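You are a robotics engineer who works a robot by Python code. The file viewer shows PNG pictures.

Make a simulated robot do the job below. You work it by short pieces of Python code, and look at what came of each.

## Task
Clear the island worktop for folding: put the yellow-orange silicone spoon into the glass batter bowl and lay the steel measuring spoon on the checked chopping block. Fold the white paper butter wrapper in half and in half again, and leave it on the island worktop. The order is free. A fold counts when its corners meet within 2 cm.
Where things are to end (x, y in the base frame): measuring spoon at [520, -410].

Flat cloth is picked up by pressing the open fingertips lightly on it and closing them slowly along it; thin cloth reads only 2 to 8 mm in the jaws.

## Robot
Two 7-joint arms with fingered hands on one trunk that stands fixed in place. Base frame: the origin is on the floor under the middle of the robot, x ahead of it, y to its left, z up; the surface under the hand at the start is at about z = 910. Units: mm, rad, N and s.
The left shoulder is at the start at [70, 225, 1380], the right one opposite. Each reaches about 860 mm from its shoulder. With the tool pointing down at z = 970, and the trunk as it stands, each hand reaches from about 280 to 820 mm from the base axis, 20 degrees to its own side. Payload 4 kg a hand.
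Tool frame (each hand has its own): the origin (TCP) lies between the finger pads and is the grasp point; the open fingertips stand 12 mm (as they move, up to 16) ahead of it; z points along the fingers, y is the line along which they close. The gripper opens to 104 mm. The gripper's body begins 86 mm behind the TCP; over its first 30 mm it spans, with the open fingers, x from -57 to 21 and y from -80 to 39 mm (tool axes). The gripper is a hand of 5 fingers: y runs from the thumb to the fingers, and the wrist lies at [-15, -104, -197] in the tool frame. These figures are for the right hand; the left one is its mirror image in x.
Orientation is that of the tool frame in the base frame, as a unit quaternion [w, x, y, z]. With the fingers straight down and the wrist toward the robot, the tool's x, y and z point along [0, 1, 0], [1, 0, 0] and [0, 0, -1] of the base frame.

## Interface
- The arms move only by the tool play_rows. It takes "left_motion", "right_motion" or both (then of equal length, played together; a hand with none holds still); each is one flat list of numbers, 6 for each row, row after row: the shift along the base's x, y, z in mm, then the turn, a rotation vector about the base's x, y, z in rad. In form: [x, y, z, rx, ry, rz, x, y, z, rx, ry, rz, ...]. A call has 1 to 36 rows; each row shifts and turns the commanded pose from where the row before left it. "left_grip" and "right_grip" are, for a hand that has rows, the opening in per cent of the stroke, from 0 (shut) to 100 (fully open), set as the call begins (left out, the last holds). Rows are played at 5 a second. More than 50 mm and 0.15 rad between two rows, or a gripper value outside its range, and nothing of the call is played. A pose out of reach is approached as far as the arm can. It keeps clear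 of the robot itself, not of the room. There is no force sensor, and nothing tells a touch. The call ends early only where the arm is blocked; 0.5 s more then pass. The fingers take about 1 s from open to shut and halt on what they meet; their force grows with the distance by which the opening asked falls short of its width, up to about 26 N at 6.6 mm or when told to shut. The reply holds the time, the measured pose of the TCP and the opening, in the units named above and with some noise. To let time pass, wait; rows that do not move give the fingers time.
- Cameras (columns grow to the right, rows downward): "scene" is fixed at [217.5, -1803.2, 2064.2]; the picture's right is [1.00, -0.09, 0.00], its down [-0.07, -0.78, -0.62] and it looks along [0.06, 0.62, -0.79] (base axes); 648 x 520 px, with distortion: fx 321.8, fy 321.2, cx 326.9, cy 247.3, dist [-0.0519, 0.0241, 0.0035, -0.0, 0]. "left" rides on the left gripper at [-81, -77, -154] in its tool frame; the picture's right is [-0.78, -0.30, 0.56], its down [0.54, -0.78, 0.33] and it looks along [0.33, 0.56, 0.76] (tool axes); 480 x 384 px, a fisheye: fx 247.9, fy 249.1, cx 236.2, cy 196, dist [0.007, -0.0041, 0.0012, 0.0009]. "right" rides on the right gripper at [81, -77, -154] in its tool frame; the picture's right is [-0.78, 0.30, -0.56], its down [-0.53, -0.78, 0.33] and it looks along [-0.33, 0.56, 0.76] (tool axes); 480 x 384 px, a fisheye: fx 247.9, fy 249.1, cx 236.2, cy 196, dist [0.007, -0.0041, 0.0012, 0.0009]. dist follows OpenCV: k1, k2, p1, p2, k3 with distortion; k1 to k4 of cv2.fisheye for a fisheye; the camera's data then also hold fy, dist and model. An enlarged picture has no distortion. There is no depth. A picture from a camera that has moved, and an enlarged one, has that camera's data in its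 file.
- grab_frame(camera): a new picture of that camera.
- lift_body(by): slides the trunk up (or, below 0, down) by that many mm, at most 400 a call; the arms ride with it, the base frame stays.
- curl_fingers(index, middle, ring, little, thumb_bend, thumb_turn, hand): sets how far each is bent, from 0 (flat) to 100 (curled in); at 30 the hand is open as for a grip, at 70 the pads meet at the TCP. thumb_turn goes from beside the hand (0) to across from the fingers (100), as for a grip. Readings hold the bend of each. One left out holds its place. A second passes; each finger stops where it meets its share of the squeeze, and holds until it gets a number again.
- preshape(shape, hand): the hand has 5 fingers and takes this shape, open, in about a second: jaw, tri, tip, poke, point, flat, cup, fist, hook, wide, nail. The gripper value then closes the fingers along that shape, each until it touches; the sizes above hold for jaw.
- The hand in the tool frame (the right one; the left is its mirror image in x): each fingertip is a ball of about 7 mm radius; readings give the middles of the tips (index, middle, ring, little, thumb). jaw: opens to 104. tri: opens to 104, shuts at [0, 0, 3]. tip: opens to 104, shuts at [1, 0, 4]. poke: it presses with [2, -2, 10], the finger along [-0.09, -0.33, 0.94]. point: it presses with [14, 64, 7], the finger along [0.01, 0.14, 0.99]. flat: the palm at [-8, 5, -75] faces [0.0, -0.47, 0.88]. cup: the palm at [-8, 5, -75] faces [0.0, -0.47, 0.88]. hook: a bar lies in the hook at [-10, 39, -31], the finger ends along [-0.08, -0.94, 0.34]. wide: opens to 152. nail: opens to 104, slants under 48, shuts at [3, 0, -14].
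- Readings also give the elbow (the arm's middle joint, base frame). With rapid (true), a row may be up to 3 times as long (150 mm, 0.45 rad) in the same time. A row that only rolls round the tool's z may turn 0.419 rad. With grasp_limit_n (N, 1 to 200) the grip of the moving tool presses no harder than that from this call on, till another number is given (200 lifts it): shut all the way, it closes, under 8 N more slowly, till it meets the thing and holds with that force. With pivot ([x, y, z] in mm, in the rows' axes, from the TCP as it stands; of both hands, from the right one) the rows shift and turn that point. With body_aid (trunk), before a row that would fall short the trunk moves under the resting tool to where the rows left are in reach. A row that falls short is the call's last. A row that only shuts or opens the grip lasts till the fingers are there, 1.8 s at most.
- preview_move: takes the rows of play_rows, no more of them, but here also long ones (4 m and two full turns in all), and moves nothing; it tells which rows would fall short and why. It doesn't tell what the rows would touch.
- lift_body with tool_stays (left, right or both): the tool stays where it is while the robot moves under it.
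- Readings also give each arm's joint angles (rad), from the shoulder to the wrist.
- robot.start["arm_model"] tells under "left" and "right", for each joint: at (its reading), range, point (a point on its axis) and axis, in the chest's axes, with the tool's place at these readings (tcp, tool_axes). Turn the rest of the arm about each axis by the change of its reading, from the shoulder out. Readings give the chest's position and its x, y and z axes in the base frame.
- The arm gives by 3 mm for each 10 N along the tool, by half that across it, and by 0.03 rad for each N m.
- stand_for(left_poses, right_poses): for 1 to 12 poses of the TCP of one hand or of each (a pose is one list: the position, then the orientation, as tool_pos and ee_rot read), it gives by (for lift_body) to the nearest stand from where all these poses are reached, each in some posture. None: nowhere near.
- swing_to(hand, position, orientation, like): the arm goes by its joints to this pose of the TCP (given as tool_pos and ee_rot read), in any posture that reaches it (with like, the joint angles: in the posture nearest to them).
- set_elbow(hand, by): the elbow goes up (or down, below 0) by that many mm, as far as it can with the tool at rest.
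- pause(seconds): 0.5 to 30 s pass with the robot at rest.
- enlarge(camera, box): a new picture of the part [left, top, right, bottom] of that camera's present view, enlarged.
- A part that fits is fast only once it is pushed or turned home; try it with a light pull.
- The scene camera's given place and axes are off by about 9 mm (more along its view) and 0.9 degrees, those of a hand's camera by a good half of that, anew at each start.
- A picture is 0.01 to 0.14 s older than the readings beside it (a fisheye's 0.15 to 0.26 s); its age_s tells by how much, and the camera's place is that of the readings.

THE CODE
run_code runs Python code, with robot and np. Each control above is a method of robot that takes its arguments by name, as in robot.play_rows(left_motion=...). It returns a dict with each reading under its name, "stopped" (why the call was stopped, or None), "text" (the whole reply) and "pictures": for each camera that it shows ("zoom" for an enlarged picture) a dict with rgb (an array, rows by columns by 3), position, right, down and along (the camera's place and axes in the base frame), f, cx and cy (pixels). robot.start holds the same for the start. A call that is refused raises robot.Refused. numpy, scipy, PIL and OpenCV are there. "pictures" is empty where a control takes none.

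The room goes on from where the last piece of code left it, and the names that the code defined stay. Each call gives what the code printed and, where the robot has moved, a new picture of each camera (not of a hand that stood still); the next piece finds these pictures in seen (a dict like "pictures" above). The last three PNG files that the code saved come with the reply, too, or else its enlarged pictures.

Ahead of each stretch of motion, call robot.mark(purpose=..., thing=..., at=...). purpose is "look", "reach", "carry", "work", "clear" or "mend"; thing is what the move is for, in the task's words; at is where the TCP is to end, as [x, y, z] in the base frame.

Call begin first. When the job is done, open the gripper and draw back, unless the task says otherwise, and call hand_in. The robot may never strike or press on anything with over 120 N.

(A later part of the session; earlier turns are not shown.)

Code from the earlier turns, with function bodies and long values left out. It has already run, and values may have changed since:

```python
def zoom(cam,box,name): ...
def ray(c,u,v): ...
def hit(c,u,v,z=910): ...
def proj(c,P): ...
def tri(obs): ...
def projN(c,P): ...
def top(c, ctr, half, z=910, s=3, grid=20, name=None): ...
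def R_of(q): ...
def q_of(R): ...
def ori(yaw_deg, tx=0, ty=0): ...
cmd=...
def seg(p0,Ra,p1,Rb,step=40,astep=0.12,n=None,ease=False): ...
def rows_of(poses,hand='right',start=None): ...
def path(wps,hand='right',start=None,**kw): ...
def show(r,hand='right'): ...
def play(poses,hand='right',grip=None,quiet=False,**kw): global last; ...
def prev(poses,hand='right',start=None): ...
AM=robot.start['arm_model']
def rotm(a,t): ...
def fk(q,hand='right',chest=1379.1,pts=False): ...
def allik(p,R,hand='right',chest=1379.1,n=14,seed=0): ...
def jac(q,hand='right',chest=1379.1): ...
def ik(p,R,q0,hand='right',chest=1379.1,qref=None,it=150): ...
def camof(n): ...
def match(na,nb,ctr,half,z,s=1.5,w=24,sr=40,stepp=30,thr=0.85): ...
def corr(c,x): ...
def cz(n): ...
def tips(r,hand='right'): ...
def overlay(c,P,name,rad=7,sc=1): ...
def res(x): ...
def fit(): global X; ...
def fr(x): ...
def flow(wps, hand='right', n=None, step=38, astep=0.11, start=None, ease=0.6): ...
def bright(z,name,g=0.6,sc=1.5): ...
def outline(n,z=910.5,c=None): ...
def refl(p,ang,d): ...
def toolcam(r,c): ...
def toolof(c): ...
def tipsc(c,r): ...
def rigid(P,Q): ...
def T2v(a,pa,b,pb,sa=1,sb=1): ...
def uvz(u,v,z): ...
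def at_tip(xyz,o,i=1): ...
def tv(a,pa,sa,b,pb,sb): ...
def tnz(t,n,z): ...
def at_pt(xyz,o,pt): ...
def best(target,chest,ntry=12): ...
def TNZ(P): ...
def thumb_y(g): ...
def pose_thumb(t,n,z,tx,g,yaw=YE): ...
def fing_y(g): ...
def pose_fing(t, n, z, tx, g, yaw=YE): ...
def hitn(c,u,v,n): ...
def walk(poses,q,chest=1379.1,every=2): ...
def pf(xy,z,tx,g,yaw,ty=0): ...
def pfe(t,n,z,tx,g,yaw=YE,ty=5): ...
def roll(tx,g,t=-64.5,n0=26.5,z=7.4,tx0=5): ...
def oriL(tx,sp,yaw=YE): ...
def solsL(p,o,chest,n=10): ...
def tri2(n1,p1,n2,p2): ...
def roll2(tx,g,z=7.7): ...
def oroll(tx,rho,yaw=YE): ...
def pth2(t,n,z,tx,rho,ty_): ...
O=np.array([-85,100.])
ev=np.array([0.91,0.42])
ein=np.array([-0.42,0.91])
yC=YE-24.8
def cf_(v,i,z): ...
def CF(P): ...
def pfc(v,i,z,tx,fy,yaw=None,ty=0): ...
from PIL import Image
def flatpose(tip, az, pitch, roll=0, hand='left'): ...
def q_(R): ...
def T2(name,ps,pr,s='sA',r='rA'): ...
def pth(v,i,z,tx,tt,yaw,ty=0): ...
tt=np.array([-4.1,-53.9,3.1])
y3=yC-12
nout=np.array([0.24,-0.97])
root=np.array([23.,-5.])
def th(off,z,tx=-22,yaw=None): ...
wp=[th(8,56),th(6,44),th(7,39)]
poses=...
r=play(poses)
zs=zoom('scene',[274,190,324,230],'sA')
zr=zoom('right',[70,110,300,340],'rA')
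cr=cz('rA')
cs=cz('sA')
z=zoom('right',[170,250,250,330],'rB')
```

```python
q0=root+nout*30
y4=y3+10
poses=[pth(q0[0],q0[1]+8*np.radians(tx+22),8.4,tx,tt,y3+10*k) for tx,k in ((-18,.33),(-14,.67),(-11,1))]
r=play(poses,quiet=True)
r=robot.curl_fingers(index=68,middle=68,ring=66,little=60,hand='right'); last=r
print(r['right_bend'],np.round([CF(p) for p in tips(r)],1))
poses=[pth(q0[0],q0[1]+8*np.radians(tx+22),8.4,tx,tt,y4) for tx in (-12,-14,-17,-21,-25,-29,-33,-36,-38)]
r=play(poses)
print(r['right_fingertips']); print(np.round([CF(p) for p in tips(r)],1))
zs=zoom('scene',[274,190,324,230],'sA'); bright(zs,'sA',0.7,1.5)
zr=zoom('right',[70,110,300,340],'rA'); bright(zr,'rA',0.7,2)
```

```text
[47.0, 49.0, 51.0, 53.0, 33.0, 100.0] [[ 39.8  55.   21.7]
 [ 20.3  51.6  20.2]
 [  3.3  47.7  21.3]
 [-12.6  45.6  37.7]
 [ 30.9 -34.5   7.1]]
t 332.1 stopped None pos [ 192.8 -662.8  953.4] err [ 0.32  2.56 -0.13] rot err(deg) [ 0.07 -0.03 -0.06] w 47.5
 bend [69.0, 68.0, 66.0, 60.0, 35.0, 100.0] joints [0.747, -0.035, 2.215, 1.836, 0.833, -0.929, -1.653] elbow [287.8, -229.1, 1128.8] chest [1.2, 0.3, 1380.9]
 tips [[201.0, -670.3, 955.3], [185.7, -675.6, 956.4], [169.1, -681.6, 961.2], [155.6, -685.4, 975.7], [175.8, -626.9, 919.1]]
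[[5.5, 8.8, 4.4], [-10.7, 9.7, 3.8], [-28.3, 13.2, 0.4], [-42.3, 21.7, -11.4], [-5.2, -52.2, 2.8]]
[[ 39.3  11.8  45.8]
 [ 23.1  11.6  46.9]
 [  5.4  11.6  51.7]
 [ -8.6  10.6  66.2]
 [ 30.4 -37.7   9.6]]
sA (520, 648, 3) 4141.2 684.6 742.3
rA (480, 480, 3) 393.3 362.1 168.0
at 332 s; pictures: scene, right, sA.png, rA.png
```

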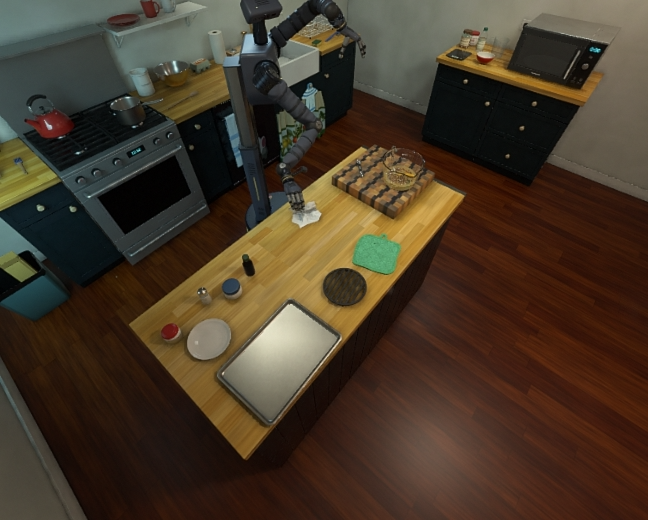

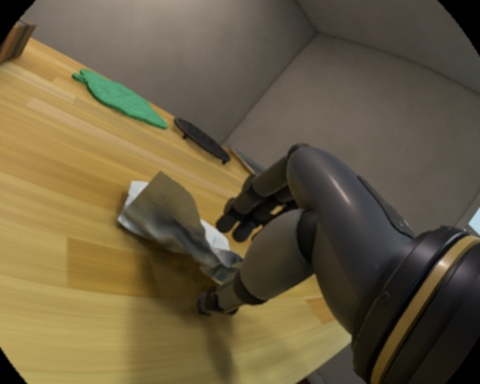

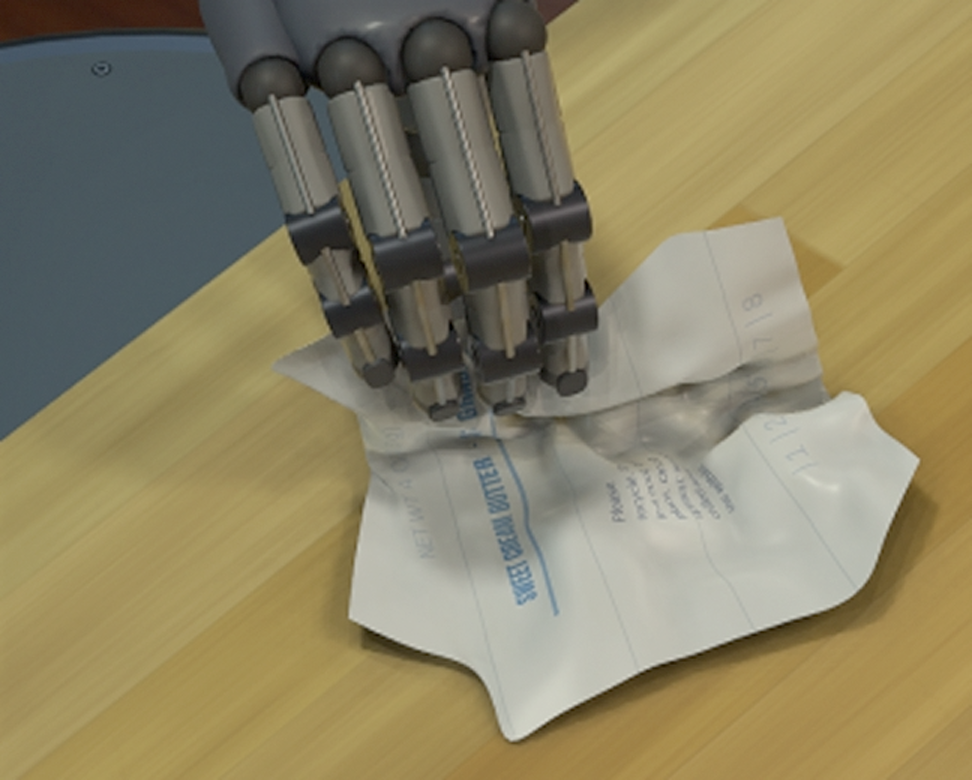

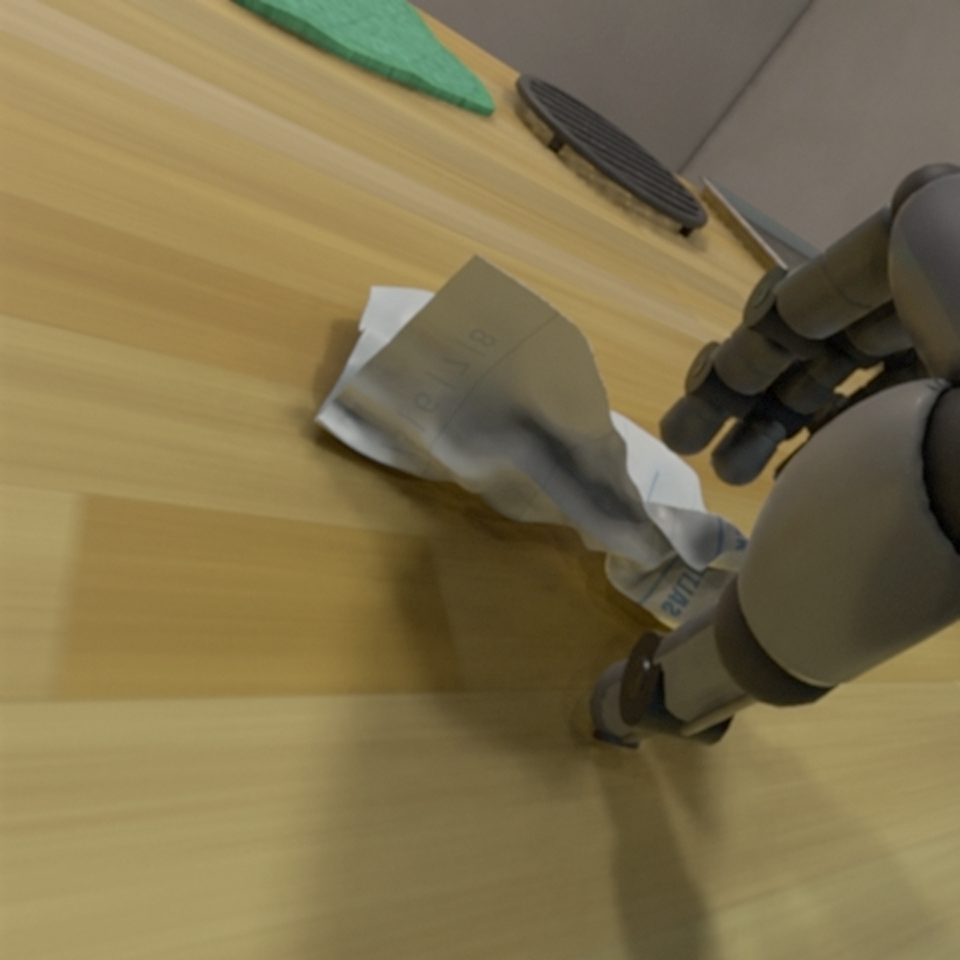

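```python
qn=np.array(last['right_joint angles'])
def pflat(v,i,z,tx,yaw,pt=(-16,55,-43),ty=0):
    R=ori(yaw,tx,ty); return (cf_(v,i,z)-R.apply(np.array(pt,float)),R)
for yaw in (10,-10,-25,-40,-125,-140,-165):
    out=[]
    for (i,z) in ((-5,75),(45,12)):
        p,R=pflat(45,i,z,-24,yaw)
        seq=flow([(p,R)],step=20,astep=0.08)
        q=qn.copy(); 
        for pp,RR in seq:
            res_=ik(pp,RR,q); q=res_[0] if isinstance(res_,tuple) else res_
        pf_=fk(q)
        out.append((np.round(q,2).tolist(), round(float(np.linalg.norm(pf_[0]-p)),1)))
    print(yaw,out, 'wrist',np.round(p+R.apply([-15,-104,-197])),'cam',np.round(p+R.apply([81,-77,-154])))
print(AM['right']['range'] if 'right' in AM else AM.keys())
```

```text
10 [([0.01, 0.45, 1.85, 1.1, 0.88, -1.92, -1.82], 0.0), ([-0.08, 0.8, 1.88, 0.27, 0.83, -1.57, -2.16], 0.0)] wrist [  13. -735.  998.] cam [  38. -633.  969.]
-10 [([0.15, 0.26, 1.96, 1.43, 0.82, -1.78, -1.64], 0.0), ([0.11, 0.42, 1.95, 0.98, 0.79, -1.56, -1.83], 0.0)] wrist [  13. -662.  998.] cam [  72. -575.  969.]
-25 [([0.29, 0.13, 2.03, 1.63, 0.75, -1.64, -1.56], 0.0), ([0.25, 0.27, 2.02, 1.24, 0.74, -1.44, -1.71], 0.0)] wrist [  30. -611.  998.] cam [ 109. -542.  969.]
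-40 [([0.45, 0.03, 2.09, 1.78, 0.66, -1.46, -1.51], 0.0), ([0.4, 0.16, 2.08, 1.42, 0.67, -1.27, -1.64], 0.0)] wrist [  59. -565.  998.] cam [ 153. -519.  969.]
-125 [([1.02, -0.11, 2.01, 1.57, 0.9, 0.42, -1.65], 0.0), ([0.78, 0.04, 1.83, 1.16, 0.98, 0.63, -1.51], 0.0)] wrist [ 338. -530.  998.] cam [ 392. -619.  969.]
-140 [([0.98, -0.02, 1.9, 1.36, 0.89, 0.8, -1.49], 0.0), ([0.78, 0.2, 1.78, 0.86, 0.95, 0.99, -1.31], 0.0)] wrist [ 378. -567.  998.] cam [ 407. -667.  969.]
-165 [([0.96, 0.27, 1.85, 0.9, 0.89, 1.34, -1.21], 0.0), ([0.75, 0.66, 1.85, 0.05, 0.95, 1.56, -0.86], 22.8)] wrist [ 419. -647.  998.] cam [ 403. -750.  969.]
[[-1.15192, 2.96706], [-0.40143, 2.56563], [-2.56563, 2.56563], [0.03491, 2.51327], [-2.86234, 2.86234], [-2.00713, 2.00713], [-3.00197, 3.00197]]
at 332 s; pictures: none, as the robot has not moved
```

```python
PT=(-16,37,-51); yF=-24
pc,Rc=cmd['right']
hov=pflat(41,-10,88,-28,yF,PT)
robot.mark(purpose='reach',thing='white paper butter wrapper',at=[float(x) for x in hov[0]])
up=[(pc+np.array([0,0,dz])+np.array([-1,3,0])*min(1,dz/20),Rc) for dz in (8,24,44,60)]
r=play(up,quiet=True)
r=robot.preshape(shape='flat',hand='right'); last=r
print(r['right_bend'],r['right_fingertips'])
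poses=flow([hov],step=25,astep=0.11)
print(len(poses)); prev(poses)
r=play(poses)
print(r['right_fingertips']); print(np.round([CF(p) for p in tips(r)],1))
zs=zoom('scene',[260,180,330,236],'sA'); bright(zs,'sA',0.7,1.5)
Image.fromarray(robot.grab_frame(camera='right')['pictures']['right']['rgb']).resize((960,768),Image.LANCZOS).save('r_now.png')
```

```text
[2.0, 2.0, 6.0, 12.0, 34.0, 20.0] [[11.0, 94.6, -23.3], [-11.3, 103.6, -15.5], [-30.7, 90.2, -16.9], [-54.6, 69.6, -29.9], [46.8, 52.8, -45.0]]
10
every row is in reach
right fingertips at the last pose, as now bent (base frame): [[266.0, -649.0, 999.0], [266.0, -674.0, 997.0], [247.0, -688.0, 992.0], [215.0, -698.0, 993.0], [236.0, -598.0, 999.0]]
t 336.7 stopped None pos [ 194.5 -629.4  935.2] err [0.7  1.58 0.1 ] rot err(deg) [ 0.14 -0.12  0.41] w 0.0
 bend [1.0, 0.0, 0.0, 0.0, 70.0, 0.0] joints [0.358, 0.176, 2.079, 1.607, 0.737, -1.698, -1.621] elbow [172.8, -300.4, 1077.3] chest [0.3, -1.1, 1380.6]
 tips [[266.4, -649.6, 998.7], [268.0, -673.9, 1002.3], [250.9, -689.9, 1002.4], [217.4, -699.9, 1002.2], [235.7, -604.8, 1003.5]]
[[10.5, 95.1, -21.2], [-11.2, 106.7, -19.2], [-32.7, 98.6, -23.7], [-55.2, 75.0, -36.1], [39.2, 56.7, -47.0]]
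[[108.   14.7  89.2]
 [101.2  38.2  92.8]
 [ 79.6  47.4  92.9]
 [ 44.7  45.3  92.7]
 [ 94.4 -37.9  94. ]]
sA (520, 648, 3) 2956.2 618.5 624.0
at 337 s; pictures: scene, right, sA.png, r_now.png
```

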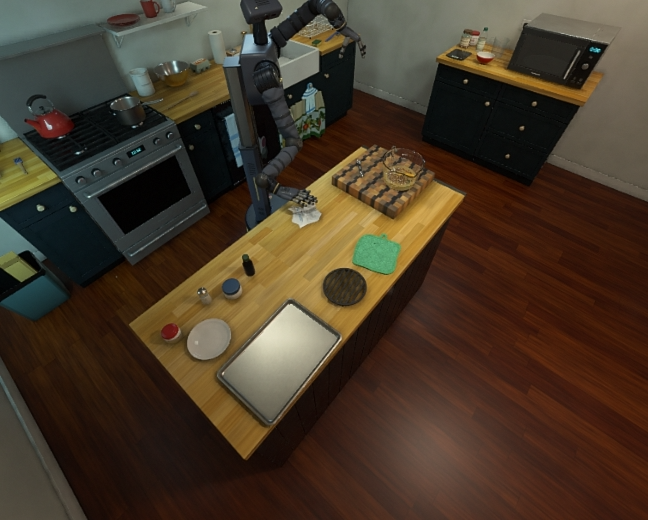

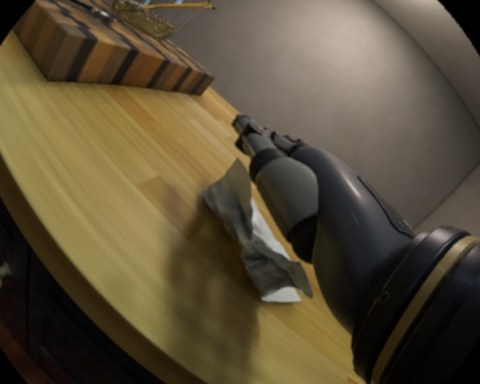

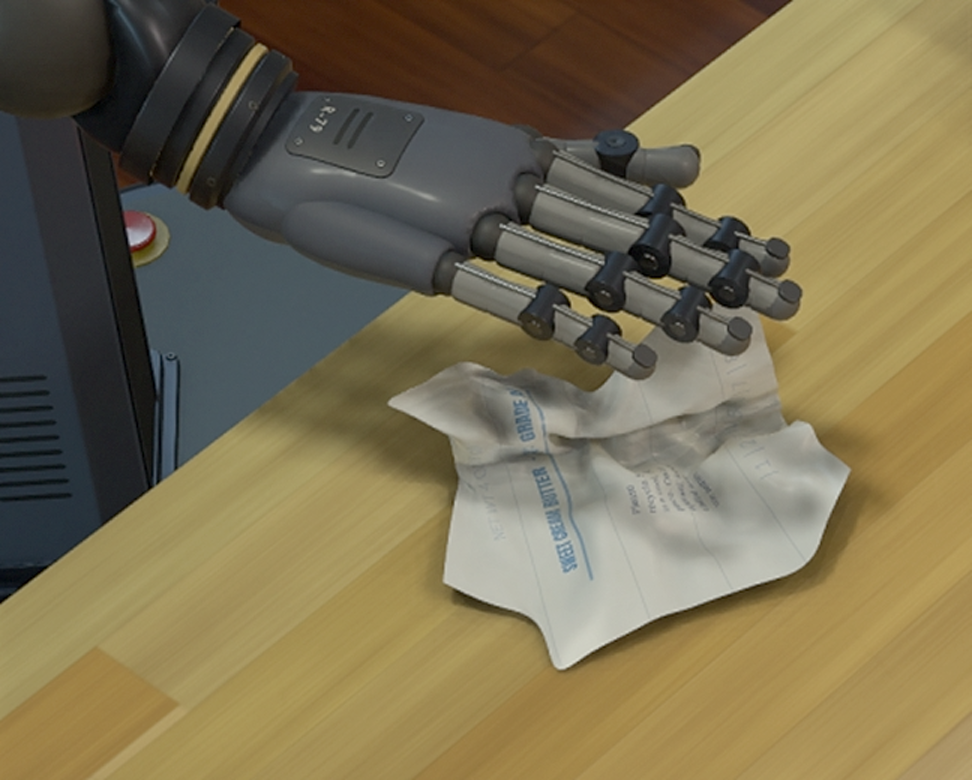

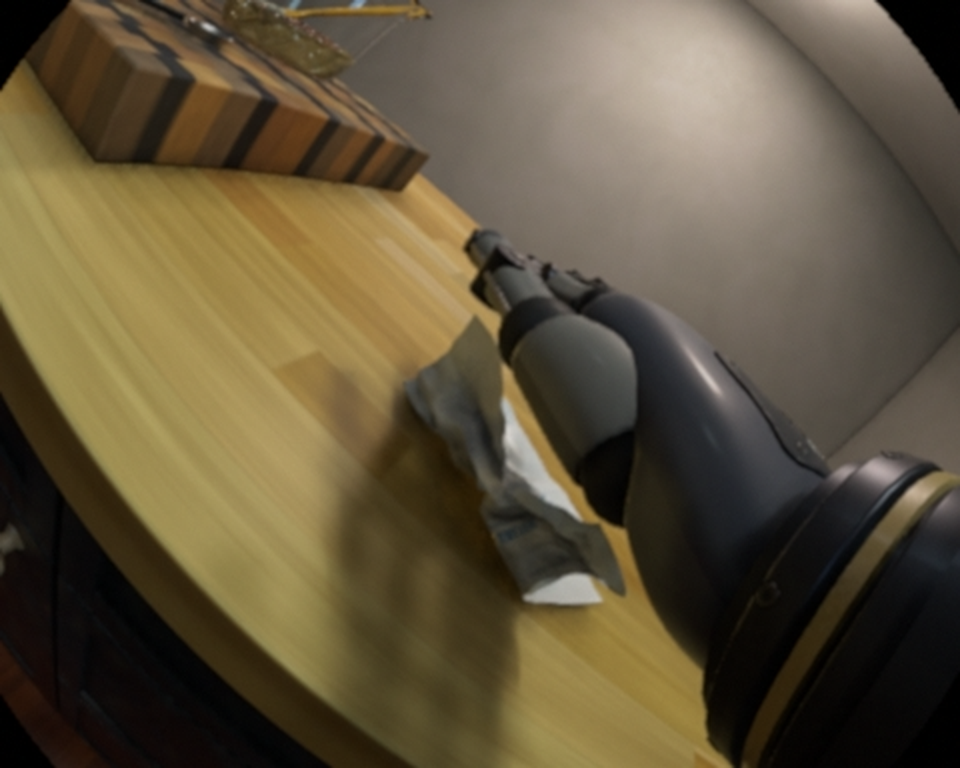

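```python
cr=robot.grab_frame(camera='right')['pictures']['right']
import cv2
def fishray(c,u,v):
    K=np.array([[247.9,0,236.2],[0,249.1,196],[0,0,1]]);D=np.array([0.007,-0.0041,0.0012,0.0009])
    x,y=cv2.fisheye.undistortPoints(np.array([[[u,v]]],float),K,D)[0,0]
    d=x*np.array(c['right'])+y*np.array(c['down'])+np.array(c['along']); return d/np.linalg.norm(d)
pc,Rc=cmd['right']
for nm,(u_,v_),xs in [('thumbbase',(305,261),(10,20,30)),('thenar',(270,208),(25,35)),('heel',(345,328),(-15,0,10))]:
    d=Rc.inv().apply(fishray(cr,u_,v_)); o=np.array([81,-77,-154.])
    for x_ in xs:
        Pt=o+d*(x_-81)/d[0]; print(nm,x_,np.round(Pt),np.round(CF(pc+Rc.apply(Pt))))
nin=np.array([-0.22,0.975]); c0=np.array([45.,-15.])
def fl(s,z,tx): 
    q=c0+nin*s; return pflat(q[0],q[1],z,tx,yF,PT)
poses=[fl(-2,80,-30),fl(-4,70,-33),fl(-3,63,-35),fl(2,59,-35),fl(10,56,-35),fl(21,54,-35),fl(33,51,-35),fl(45,46,-34),fl(53,42,-33),fl(57,40,-33)]
prev(poses)
```

```text
thumbbase 10 [ 10. -33. -84.] [  4. -83.  84.]
thumbbase 20 [ 20. -39. -94.] [  3. -97.  90.]
thumbbase 30 [  30.  -45. -104.] [   3. -111.   96.]
thenar 25 [ 25.  -8. -69.] [ 35. -73.  82.]
thenar 35 [ 35. -21. -84.] [ 29. -93.  90.]
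heel -15 [-15. -56. -93.] [-32. -82.  81.]
heel 0 [   0.  -60. -102.] [-27. -98.  88.]
heel 10 [  10.  -62. -109.] [ -23. -108.   93.]
every row is in reach
right fingertips at the last pose, as now bent (base frame): [[275.0, -700.0, 955.0], [276.0, -725.0, 959.0], [258.0, -741.0, 959.0], [226.0, -750.0, 957.0], [244.0, -655.0, 956.0]]
at 337 s; pictures: scene
```

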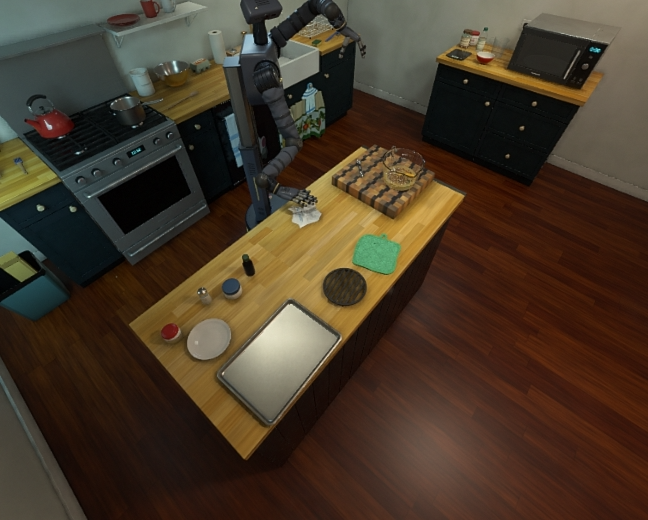

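```python
robot.mark(purpose='work',thing='white paper butter wrapper',at=[float(x) for x in poses[-1][0]])
r=play(poses)
print(np.round([CF(p) for p in tips(r)],1))
zs=zoom('scene',[270,192,330,240],'sA'); bright(zs,'sA',0.7,1.5)
zr=zoom('right',[170,110,380,320],'rA'); bright(zr,'rA',0.6,2)
```

```text
t 339.2 stopped None pos [ 207.8 -683.1  886.1] err [-0.28  0.66 -0.48] rot err(deg) [-0.1  -0.08  0.13] w 0.0
 bend [1.0, 0.0, 0.0, 0.0, 70.0, 0.0] joints [0.286, 0.321, 2.105, 1.197, 0.805, -1.527, -1.799] elbow [145.3, -344.7, 1083.0] chest [0.5, -0.9, 1380.7]
 tips [[274.3, -701.0, 955.8], [275.4, -725.2, 960.5], [258.3, -741.1, 959.8], [224.9, -750.9, 957.4], [243.6, -656.0, 956.4]]
[[97.9 65.9 46.3]
 [90.6 89.1 51. ]
 [69.  98.2 50.3]
 [34.2 96.  47.9]
 [84.4 13.  46.9]]
sA (520, 648, 3) 3455.9 614.2 598.2
rA (480, 480, 3) 466.2 140.6 190.0
at 339 s; pictures: scene, right, sA.png, rA.png
```

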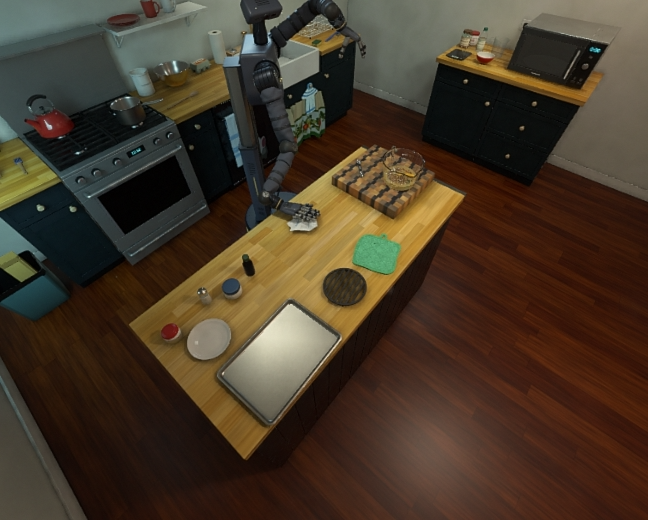

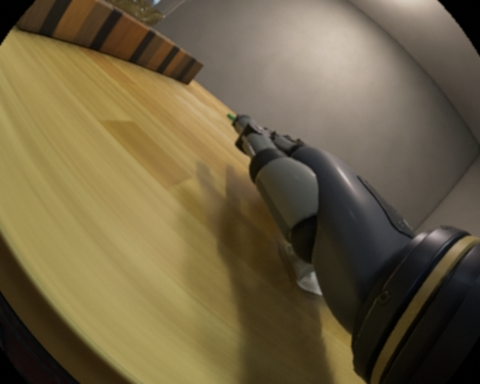

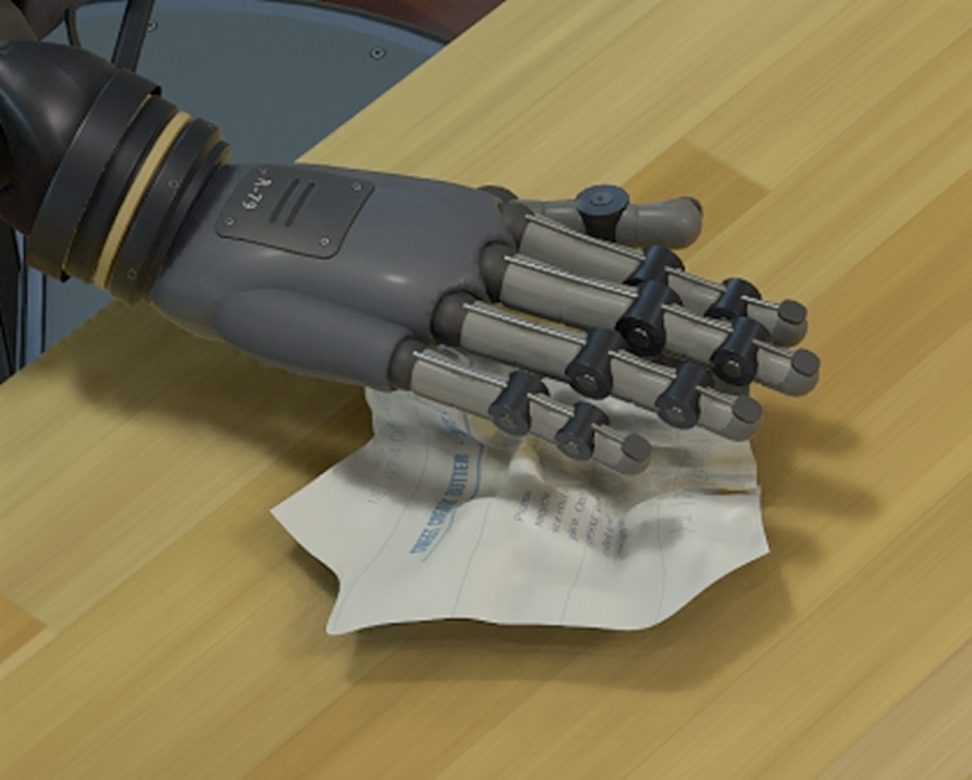

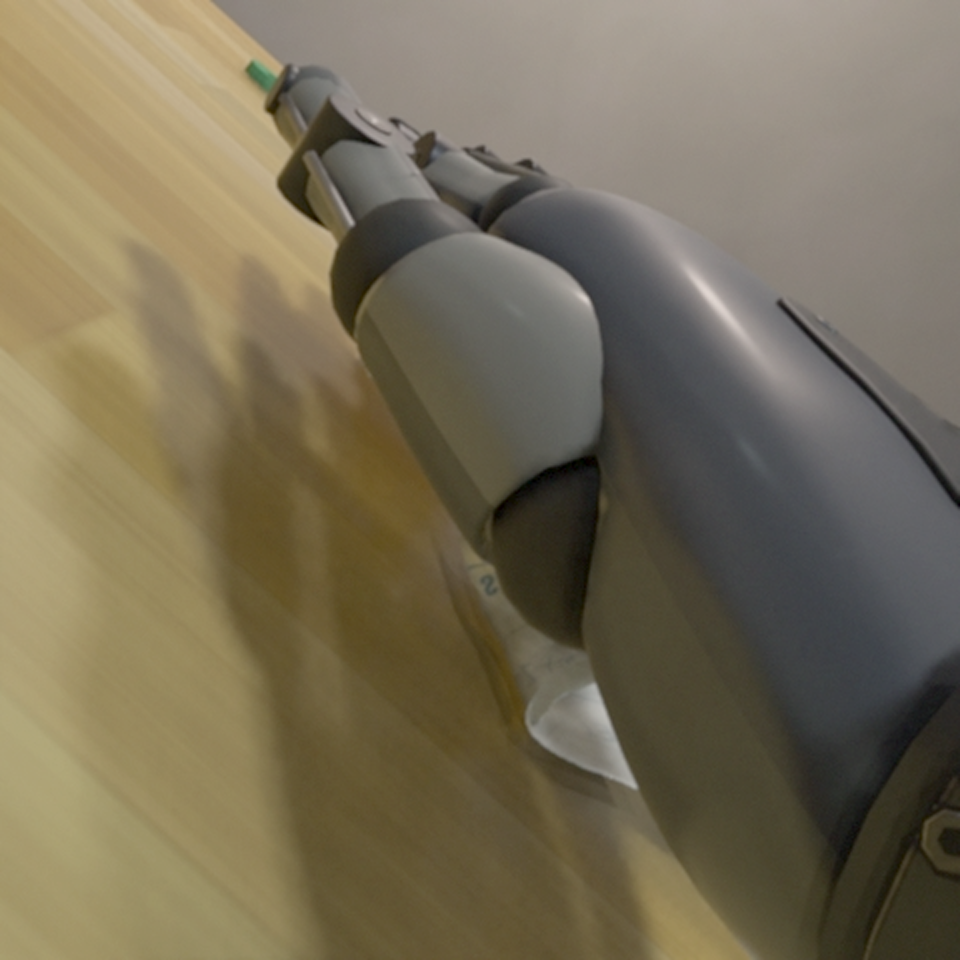

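```python
cs=cz('sA'); cr=cz('rA')
print('root-v',np.round(CF(hit(cr,527/2,720/2,911.5))), 'root mid',np.round(CF(hit(cr,470/2,590/2,911.5))))
for nm,px in [('I',(770,551)),('N',(271,512)),('L',(330,633)),('J',(645,628)),('root-v',(373,437)),('apex',(760,490))]:
    print(nm,[np.round(CF(hit(cs,px[0]/1.5,px[1]/1.5,909.5+h))) for h in (2,15,30,45)])
```

```text
root-v [-18.  24.   2.] root mid [ 6. 42.  2.]
I [array([ 71., 110.,   2.]), array([ 67., 121.,  15.]), array([ 61., 133.,  30.]), array([ 56., 146.,  45.])]
N [array([-58.,  31.,   2.]), array([-61.,  43.,  15.]), array([-65.,  56.,  30.]), array([-68.,  70.,  45.])]
L [array([-60.,  84.,   2.]), array([-63.,  95.,  15.]), array([-66., 108.,  30.]), array([-70., 121.,  45.])]
J [array([ 25., 122.,   2.]), array([ 21., 133.,  15.]), array([ 17., 145.,  30.]), array([ 12., 158.,  45.])]
root-v [array([-19.,  15.,   2.]), array([-23.,  27.,  15.]), array([-27.,  41.,  30.]), array([-31.,  55.,  45.])]
apex [array([79., 86.,  2.]), array([74., 97., 15.]), array([ 69., 110.,  30.]), array([ 63., 123.,  45.])]
at 339 s; pictures: none, as the robot has not moved
```

```python
wp=[fl(52,62,-33),pflat(36,30,105,-30,-45,PT),pflat(52,48,150,-26,-80,PT)]
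robot.mark(purpose='mend',thing='white paper butter wrapper',at=[float(x) for x in wp[-1][0]])
poses=flow(wp,step=25,astep=0.12)
print(len(poses)); prev(poses)
r=play(poses,quiet=True)
r=robot.curl_fingers(index=15,middle=15,ring=15,little=15,thumb_bend=33,thumb_turn=100,hand='right'); last=r
print(r['right_bend'],np.round([CF(p) for p in tips(r)],1))
zs=zoom('scene',[272,196,328,241],'sA'); bright(zs,'sA',0.7,1.5)
zr=zoom('right',[80,160,300,380],'rA'); bright(zr,'rA',0.6,2)
```

```text
12
every row is in reach
right fingertips at the last pose, as now bent (base frame): [[264.0, -757.0, 1057.0], [244.0, -773.0, 1060.0], [221.0, -767.0, 1061.0], [195.0, -746.0, 1062.0], [284.0, -708.0, 1064.0]]
[15.0, 14.0, 15.0, 16.0, 34.0, 26.0] [[ 68.6 107.9 130.7]
 [ 47.4 113.  127.9]
 [ 29.4 101.9 131.4]
 [ 11.8  78.3 138.9]
 [150.5  46.  119.9]]
sA (520, 648, 3) 3685.4 633.1 591.6
rA (480, 480, 3) 378.1 355.9 63.3
at 343 s; pictures: scene, right, sA.png, rA.png
```

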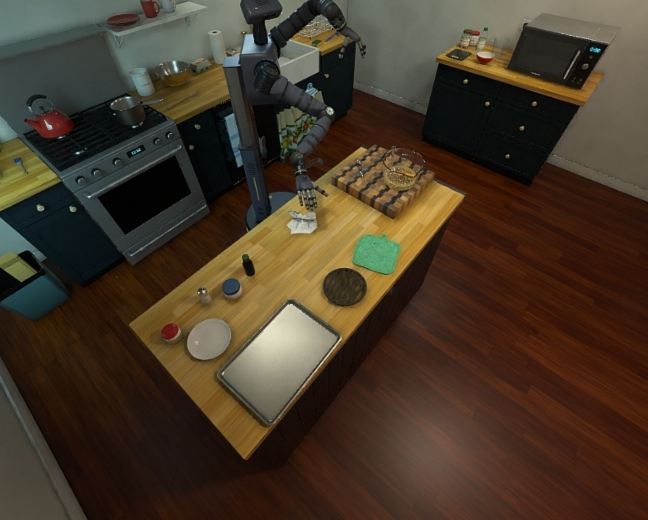

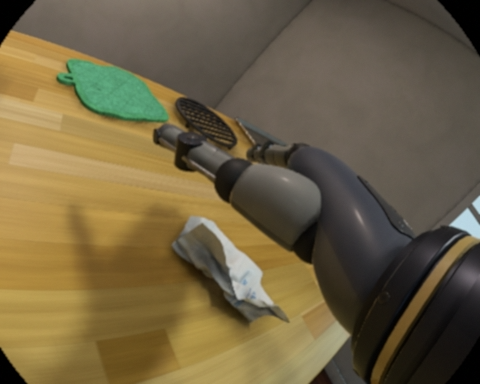

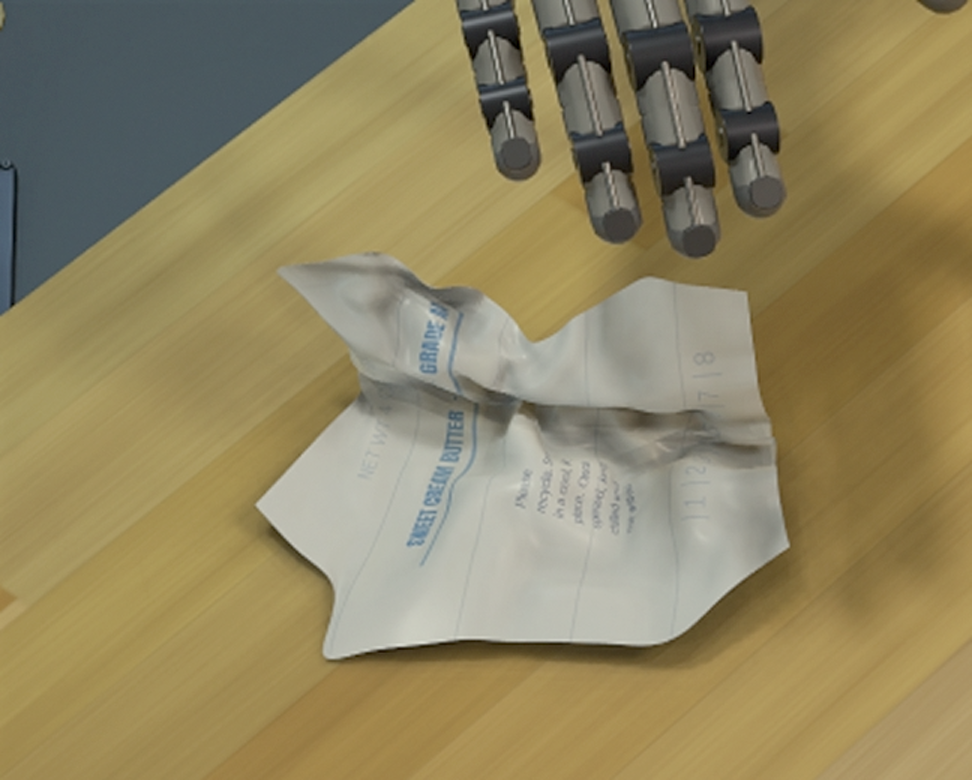

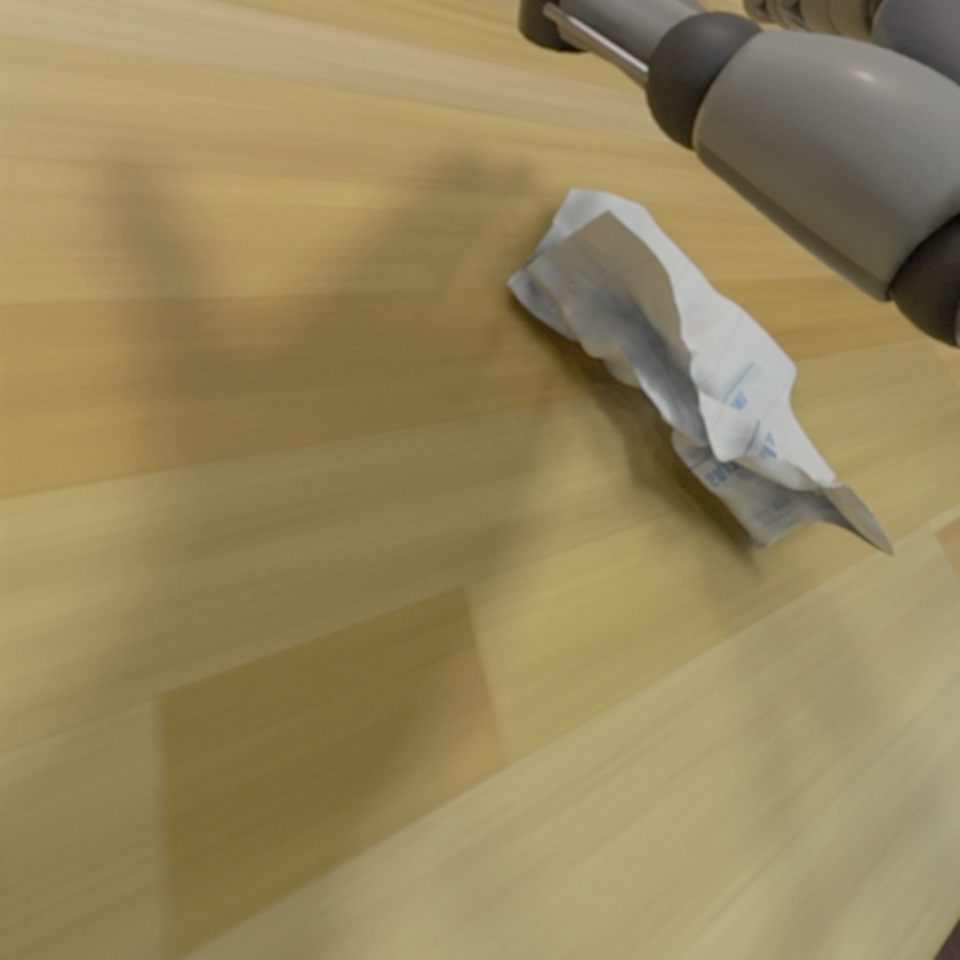

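```python
PP={}
for n_,a,b in [('A',(277,269),(892,553)),('B',(380,253),(842,484)),('C',(480,290),(720,460)),('E',(650,277),(668,275)),('F',(747,291),(608,211)),('I',(790,547),(571,188)),('J',(668,643),(642,204)),('L',(330,658),(796,372)),('rv',(362,392),(763,546)),('apex',(775,445),(509,286))]:
    PP[n_]=T2(n_,a,b)
cr=cz('rA')
for nm,px in [('apex',(509,286)),('r1',(590,355)),('r2',(675,445)),('r3',(763,546))]:
    PP[nm+'_']=hit(cr,px[0]/2,px[1]/2,912.5); print(nm,np.round(CF(PP[nm+'_'])))
```

```text
A [-36.   1.  48.] 0.3
B [-10.  14.  55.] 0.6
C [17. 22. 35.] 1.4
E [53. 60. 60.] 0.2
F [75. 76. 60.] 0.5
I [ 62. 131.  16.] 0.2
J [ 22. 146.  11.] 2.4
L [-64. 100.  -0.] 1.4
rv [-21.  17.   7.] 0.9
apex [78. 84.  4.] 0.4
apex [77. 85.  3.]
r1 [44. 69.  3.]
r2 [ 9. 45.  3.]
r3 [-26.  19.   3.]
at 343 s; pictures: none, as the robot has not moved
```

```python
def setframe(v0,i0,ang):
    global O,ev,ein,yC
    O=O+v0*ev+i0*ein
    a=np.radians(ang); e1=np.cos(a)*ev+np.sin(a)*ein; e2=-np.sin(a)*ev+np.cos(a)*ein
    ev,ein=e1,e2; yC=yC-ang
setframe(26,53,32.7)
print(O,ev,ein,yC)
for k in PP: print(k,np.round(CF(PP[k])))
r=robot.curl_fingers(index=10,middle=10,ring=10,little=10,thumb_bend=45,thumb_turn=100,hand='right'); last=r
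print(r['right_bend'])
tt=np.array([-2,-40,4.]); yP=yC-7
hov=pth(31,10,78,-40,tt,yP)
robot.mark(purpose='reach',thing='white paper butter wrapper',at=[float(x) for x in hov[0]])
poses=flow([hov],step=8,astep=0.06)
print(len(poses)); prev(poses)
for p,R in poses: print(np.round(CF(p+R.apply(tt))),end=' ')
```

```text
[-83.6  159.15] [0.54 0.85] [-0.85  0.54] -102.73311387356367
A [-80. -10.  48.]
B [-52. -14.  55.]
C [-24. -21.  35.]
E [27. -9. 60.]
F [53. -7. 60.]
I [73. 46. 16.]
J [47. 81. 11.]
L [-51.  88.  -0.]
rv [-60.  -5.   7.]
apex [60. -2.  4.]
apex_ [60. -0.  3.]
r1_ [24.  4.  3.]
r2_ [-19.   3.   3.]
r3_ [-63.  -1.   3.]
[10.0, 10.0, 10.0, 9.0, 38.0, 32.0]
12
every row is in reach
right fingertips at the last pose, as now bent (base frame): [[214.0, -813.0, 1080.0], [191.0, -814.0, 1080.0], [175.0, -800.0, 1081.0], [163.0, -771.0, 1082.0], [306.0, -742.0, 1008.0]]
[ 16. -62.  67.] [ 17. -58.  68.] [ 18. -52.  69.] [ 20. -45.  70.] [ 21. -37.  71.] [ 23. -29.  72.] [ 25. -21.  73.] [ 27. -13.  75.] [28. -5. 76.] [29.  1. 77.] [30.  6. 77.] [31. 10. 78.]
at 344 s; pictures: scene, right
```

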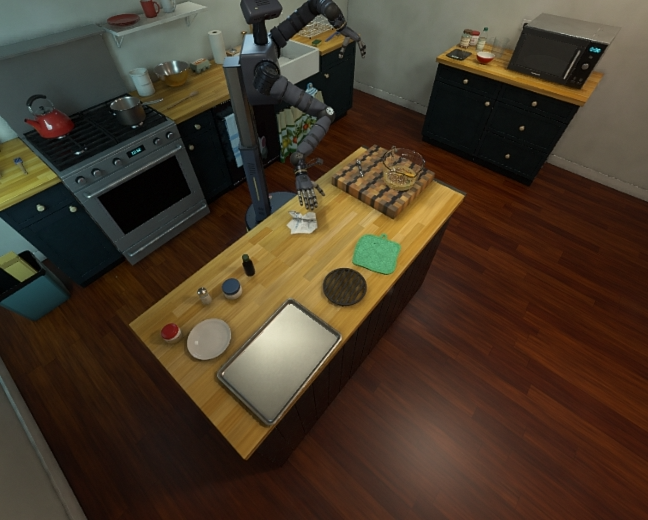

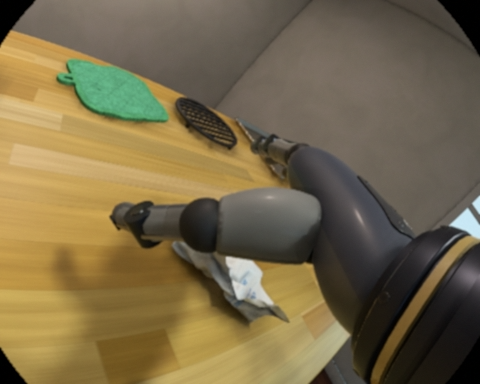

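```python
hov=pth(31,10,84,-40,tt,yP)
poses=flow([pth(24,-28,84,-33,tt,(yP-80)/2),hov],step=7,astep=0.06)
print(len(poses))
r=play(poses)
print(r['right_fingertips']); print(np.round([CF(p) for p in tips(r)],1))
zs=zoom('scene',[272,190,328,235],'sA'); bright(zs,'sA',0.7,1.5)
zr=zoom('right',[110,190,300,380],'rA'); bright(zr,'rA',0.6,2)
```

```text
14
t 347.8 stopped None pos [ 223.8 -756.9 1021.4] err [ 0.57  0.43 -0.88] rot err(deg) [0.12 0.06 0.09] w 123.5
 bend [10.0, 10.0, 10.0, 10.0, 33.0, 100.0] joints [0.99, 0.065, 1.922, 1.585, 0.361, 0.08, -1.307] elbow [338.9, -264.5, 1195.5] chest [0.5, -1.0, 1380.2]
 tips [[214.1, -815.3, 1086.8], [190.9, -814.9, 1086.1], [175.4, -800.3, 1087.0], [163.0, -772.6, 1088.9], [237.2, -721.5, 985.9]]
[[10.4, 86.7, -12.8], [-11.6, 91.9, -7.5], [-31.1, 85.9, -13.6], [-52.1, 70.3, -29.1], [0.8, -51.8, 3.0]]
[[ 33.6  96.9 177.3]
 [ 10.8 101.6 176.6]
 [ -7.6  90.8 177.5]
 [-25.8  66.5 179.4]
 [ 35.5   0.1  76.4]]
sA (520, 648, 3) 3685.4 633.1 660.6
rA (480, 480, 3) 457.0 326.7 11.9
at 348 s; pictures: scene, right, sA.png, rA.png
```

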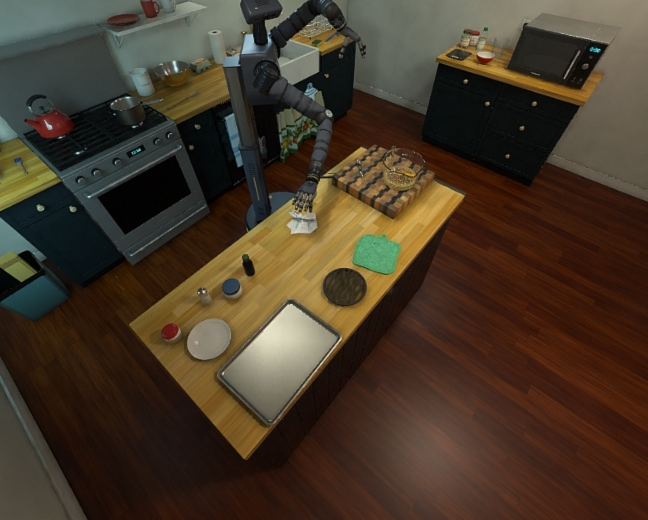

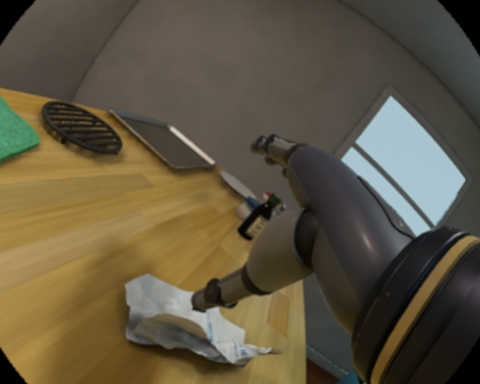

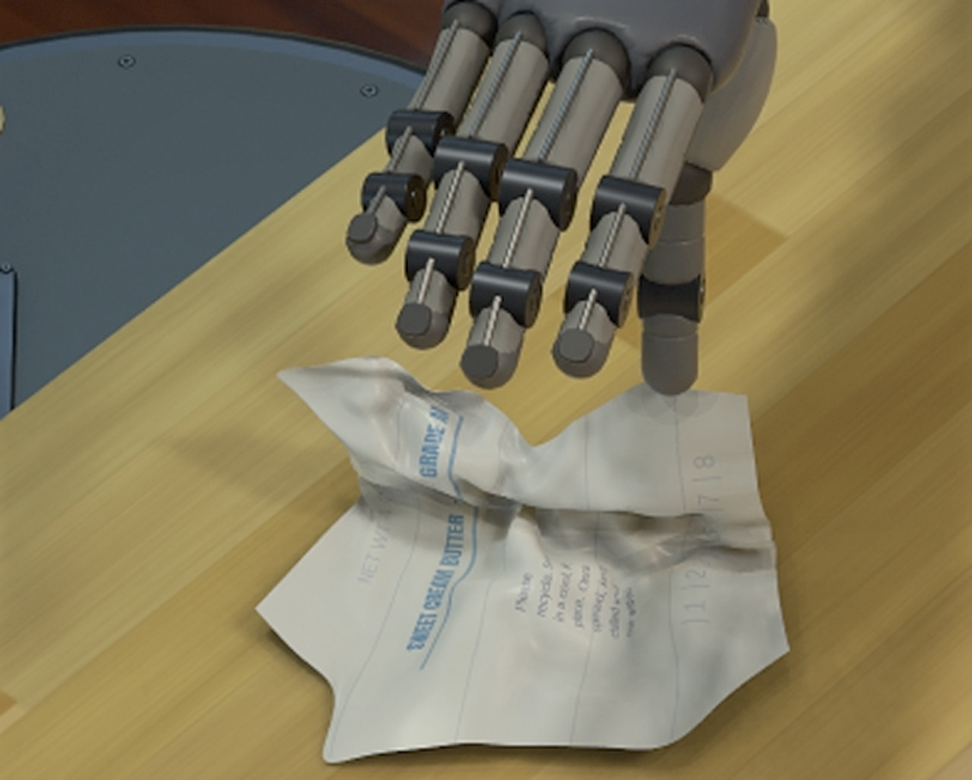

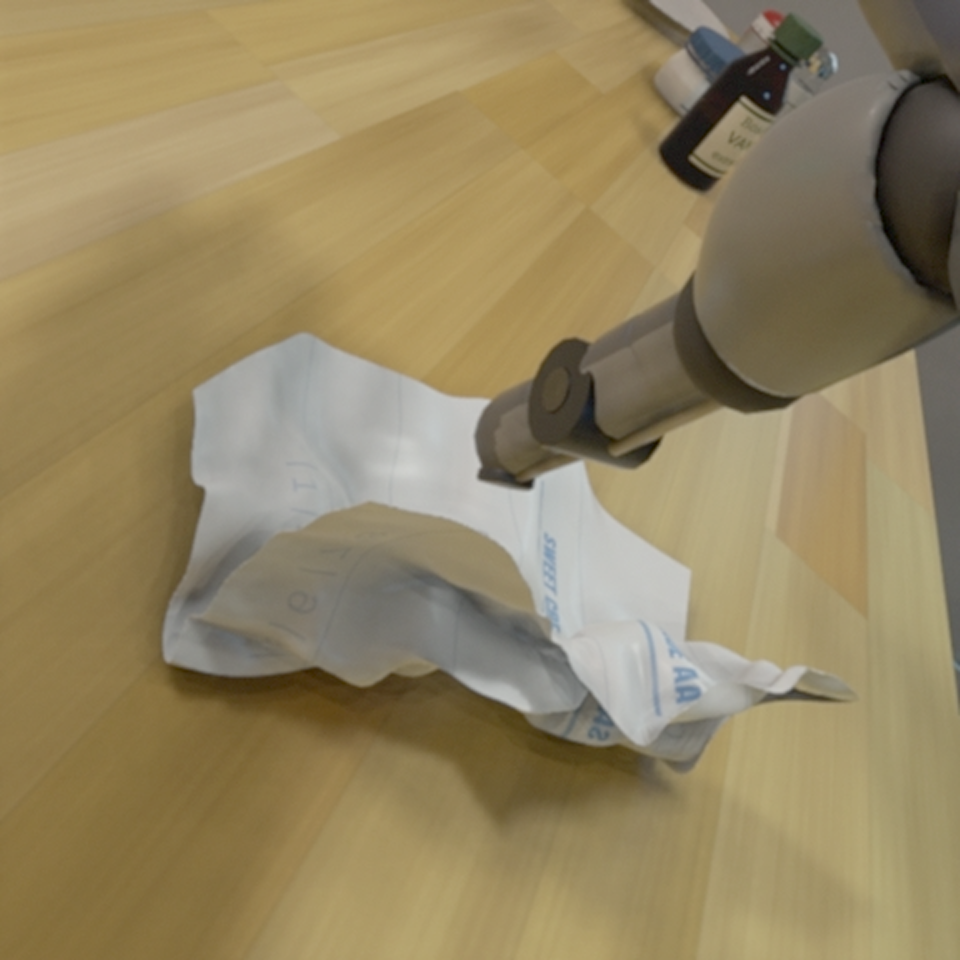

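```python
r=robot.curl_fingers(thumb_bend=48,hand='right'); last=r
print(r['right_bend'],r['right_fingertips']); print(np.round([CF(p) for p in tips(r)],1))
zr=zoom('right',[140,240,280,380],'rA'); bright(zr,'rA',0.6,2)
```

```text
[10.0, 10.0, 10.0, 8.0, 33.0, 100.0] [[10.4, 86.7, -12.8], [-11.6, 91.9, -7.5], [-31.1, 85.9, -13.6], [-52.6, 71.5, -30.0], [1.8, -50.8, 3.1]]
[[ 32.7  96.7 176.2]
 [ 10.  101.4 175.4]
 [ -8.4  90.7 176.3]
 [-27.3  66.7 179.7]
 [ 35.4   0.6  76. ]]
rA (480, 480, 3) 606.3 327.8 -108.8
at 349 s; pictures: scene, rA.png
```

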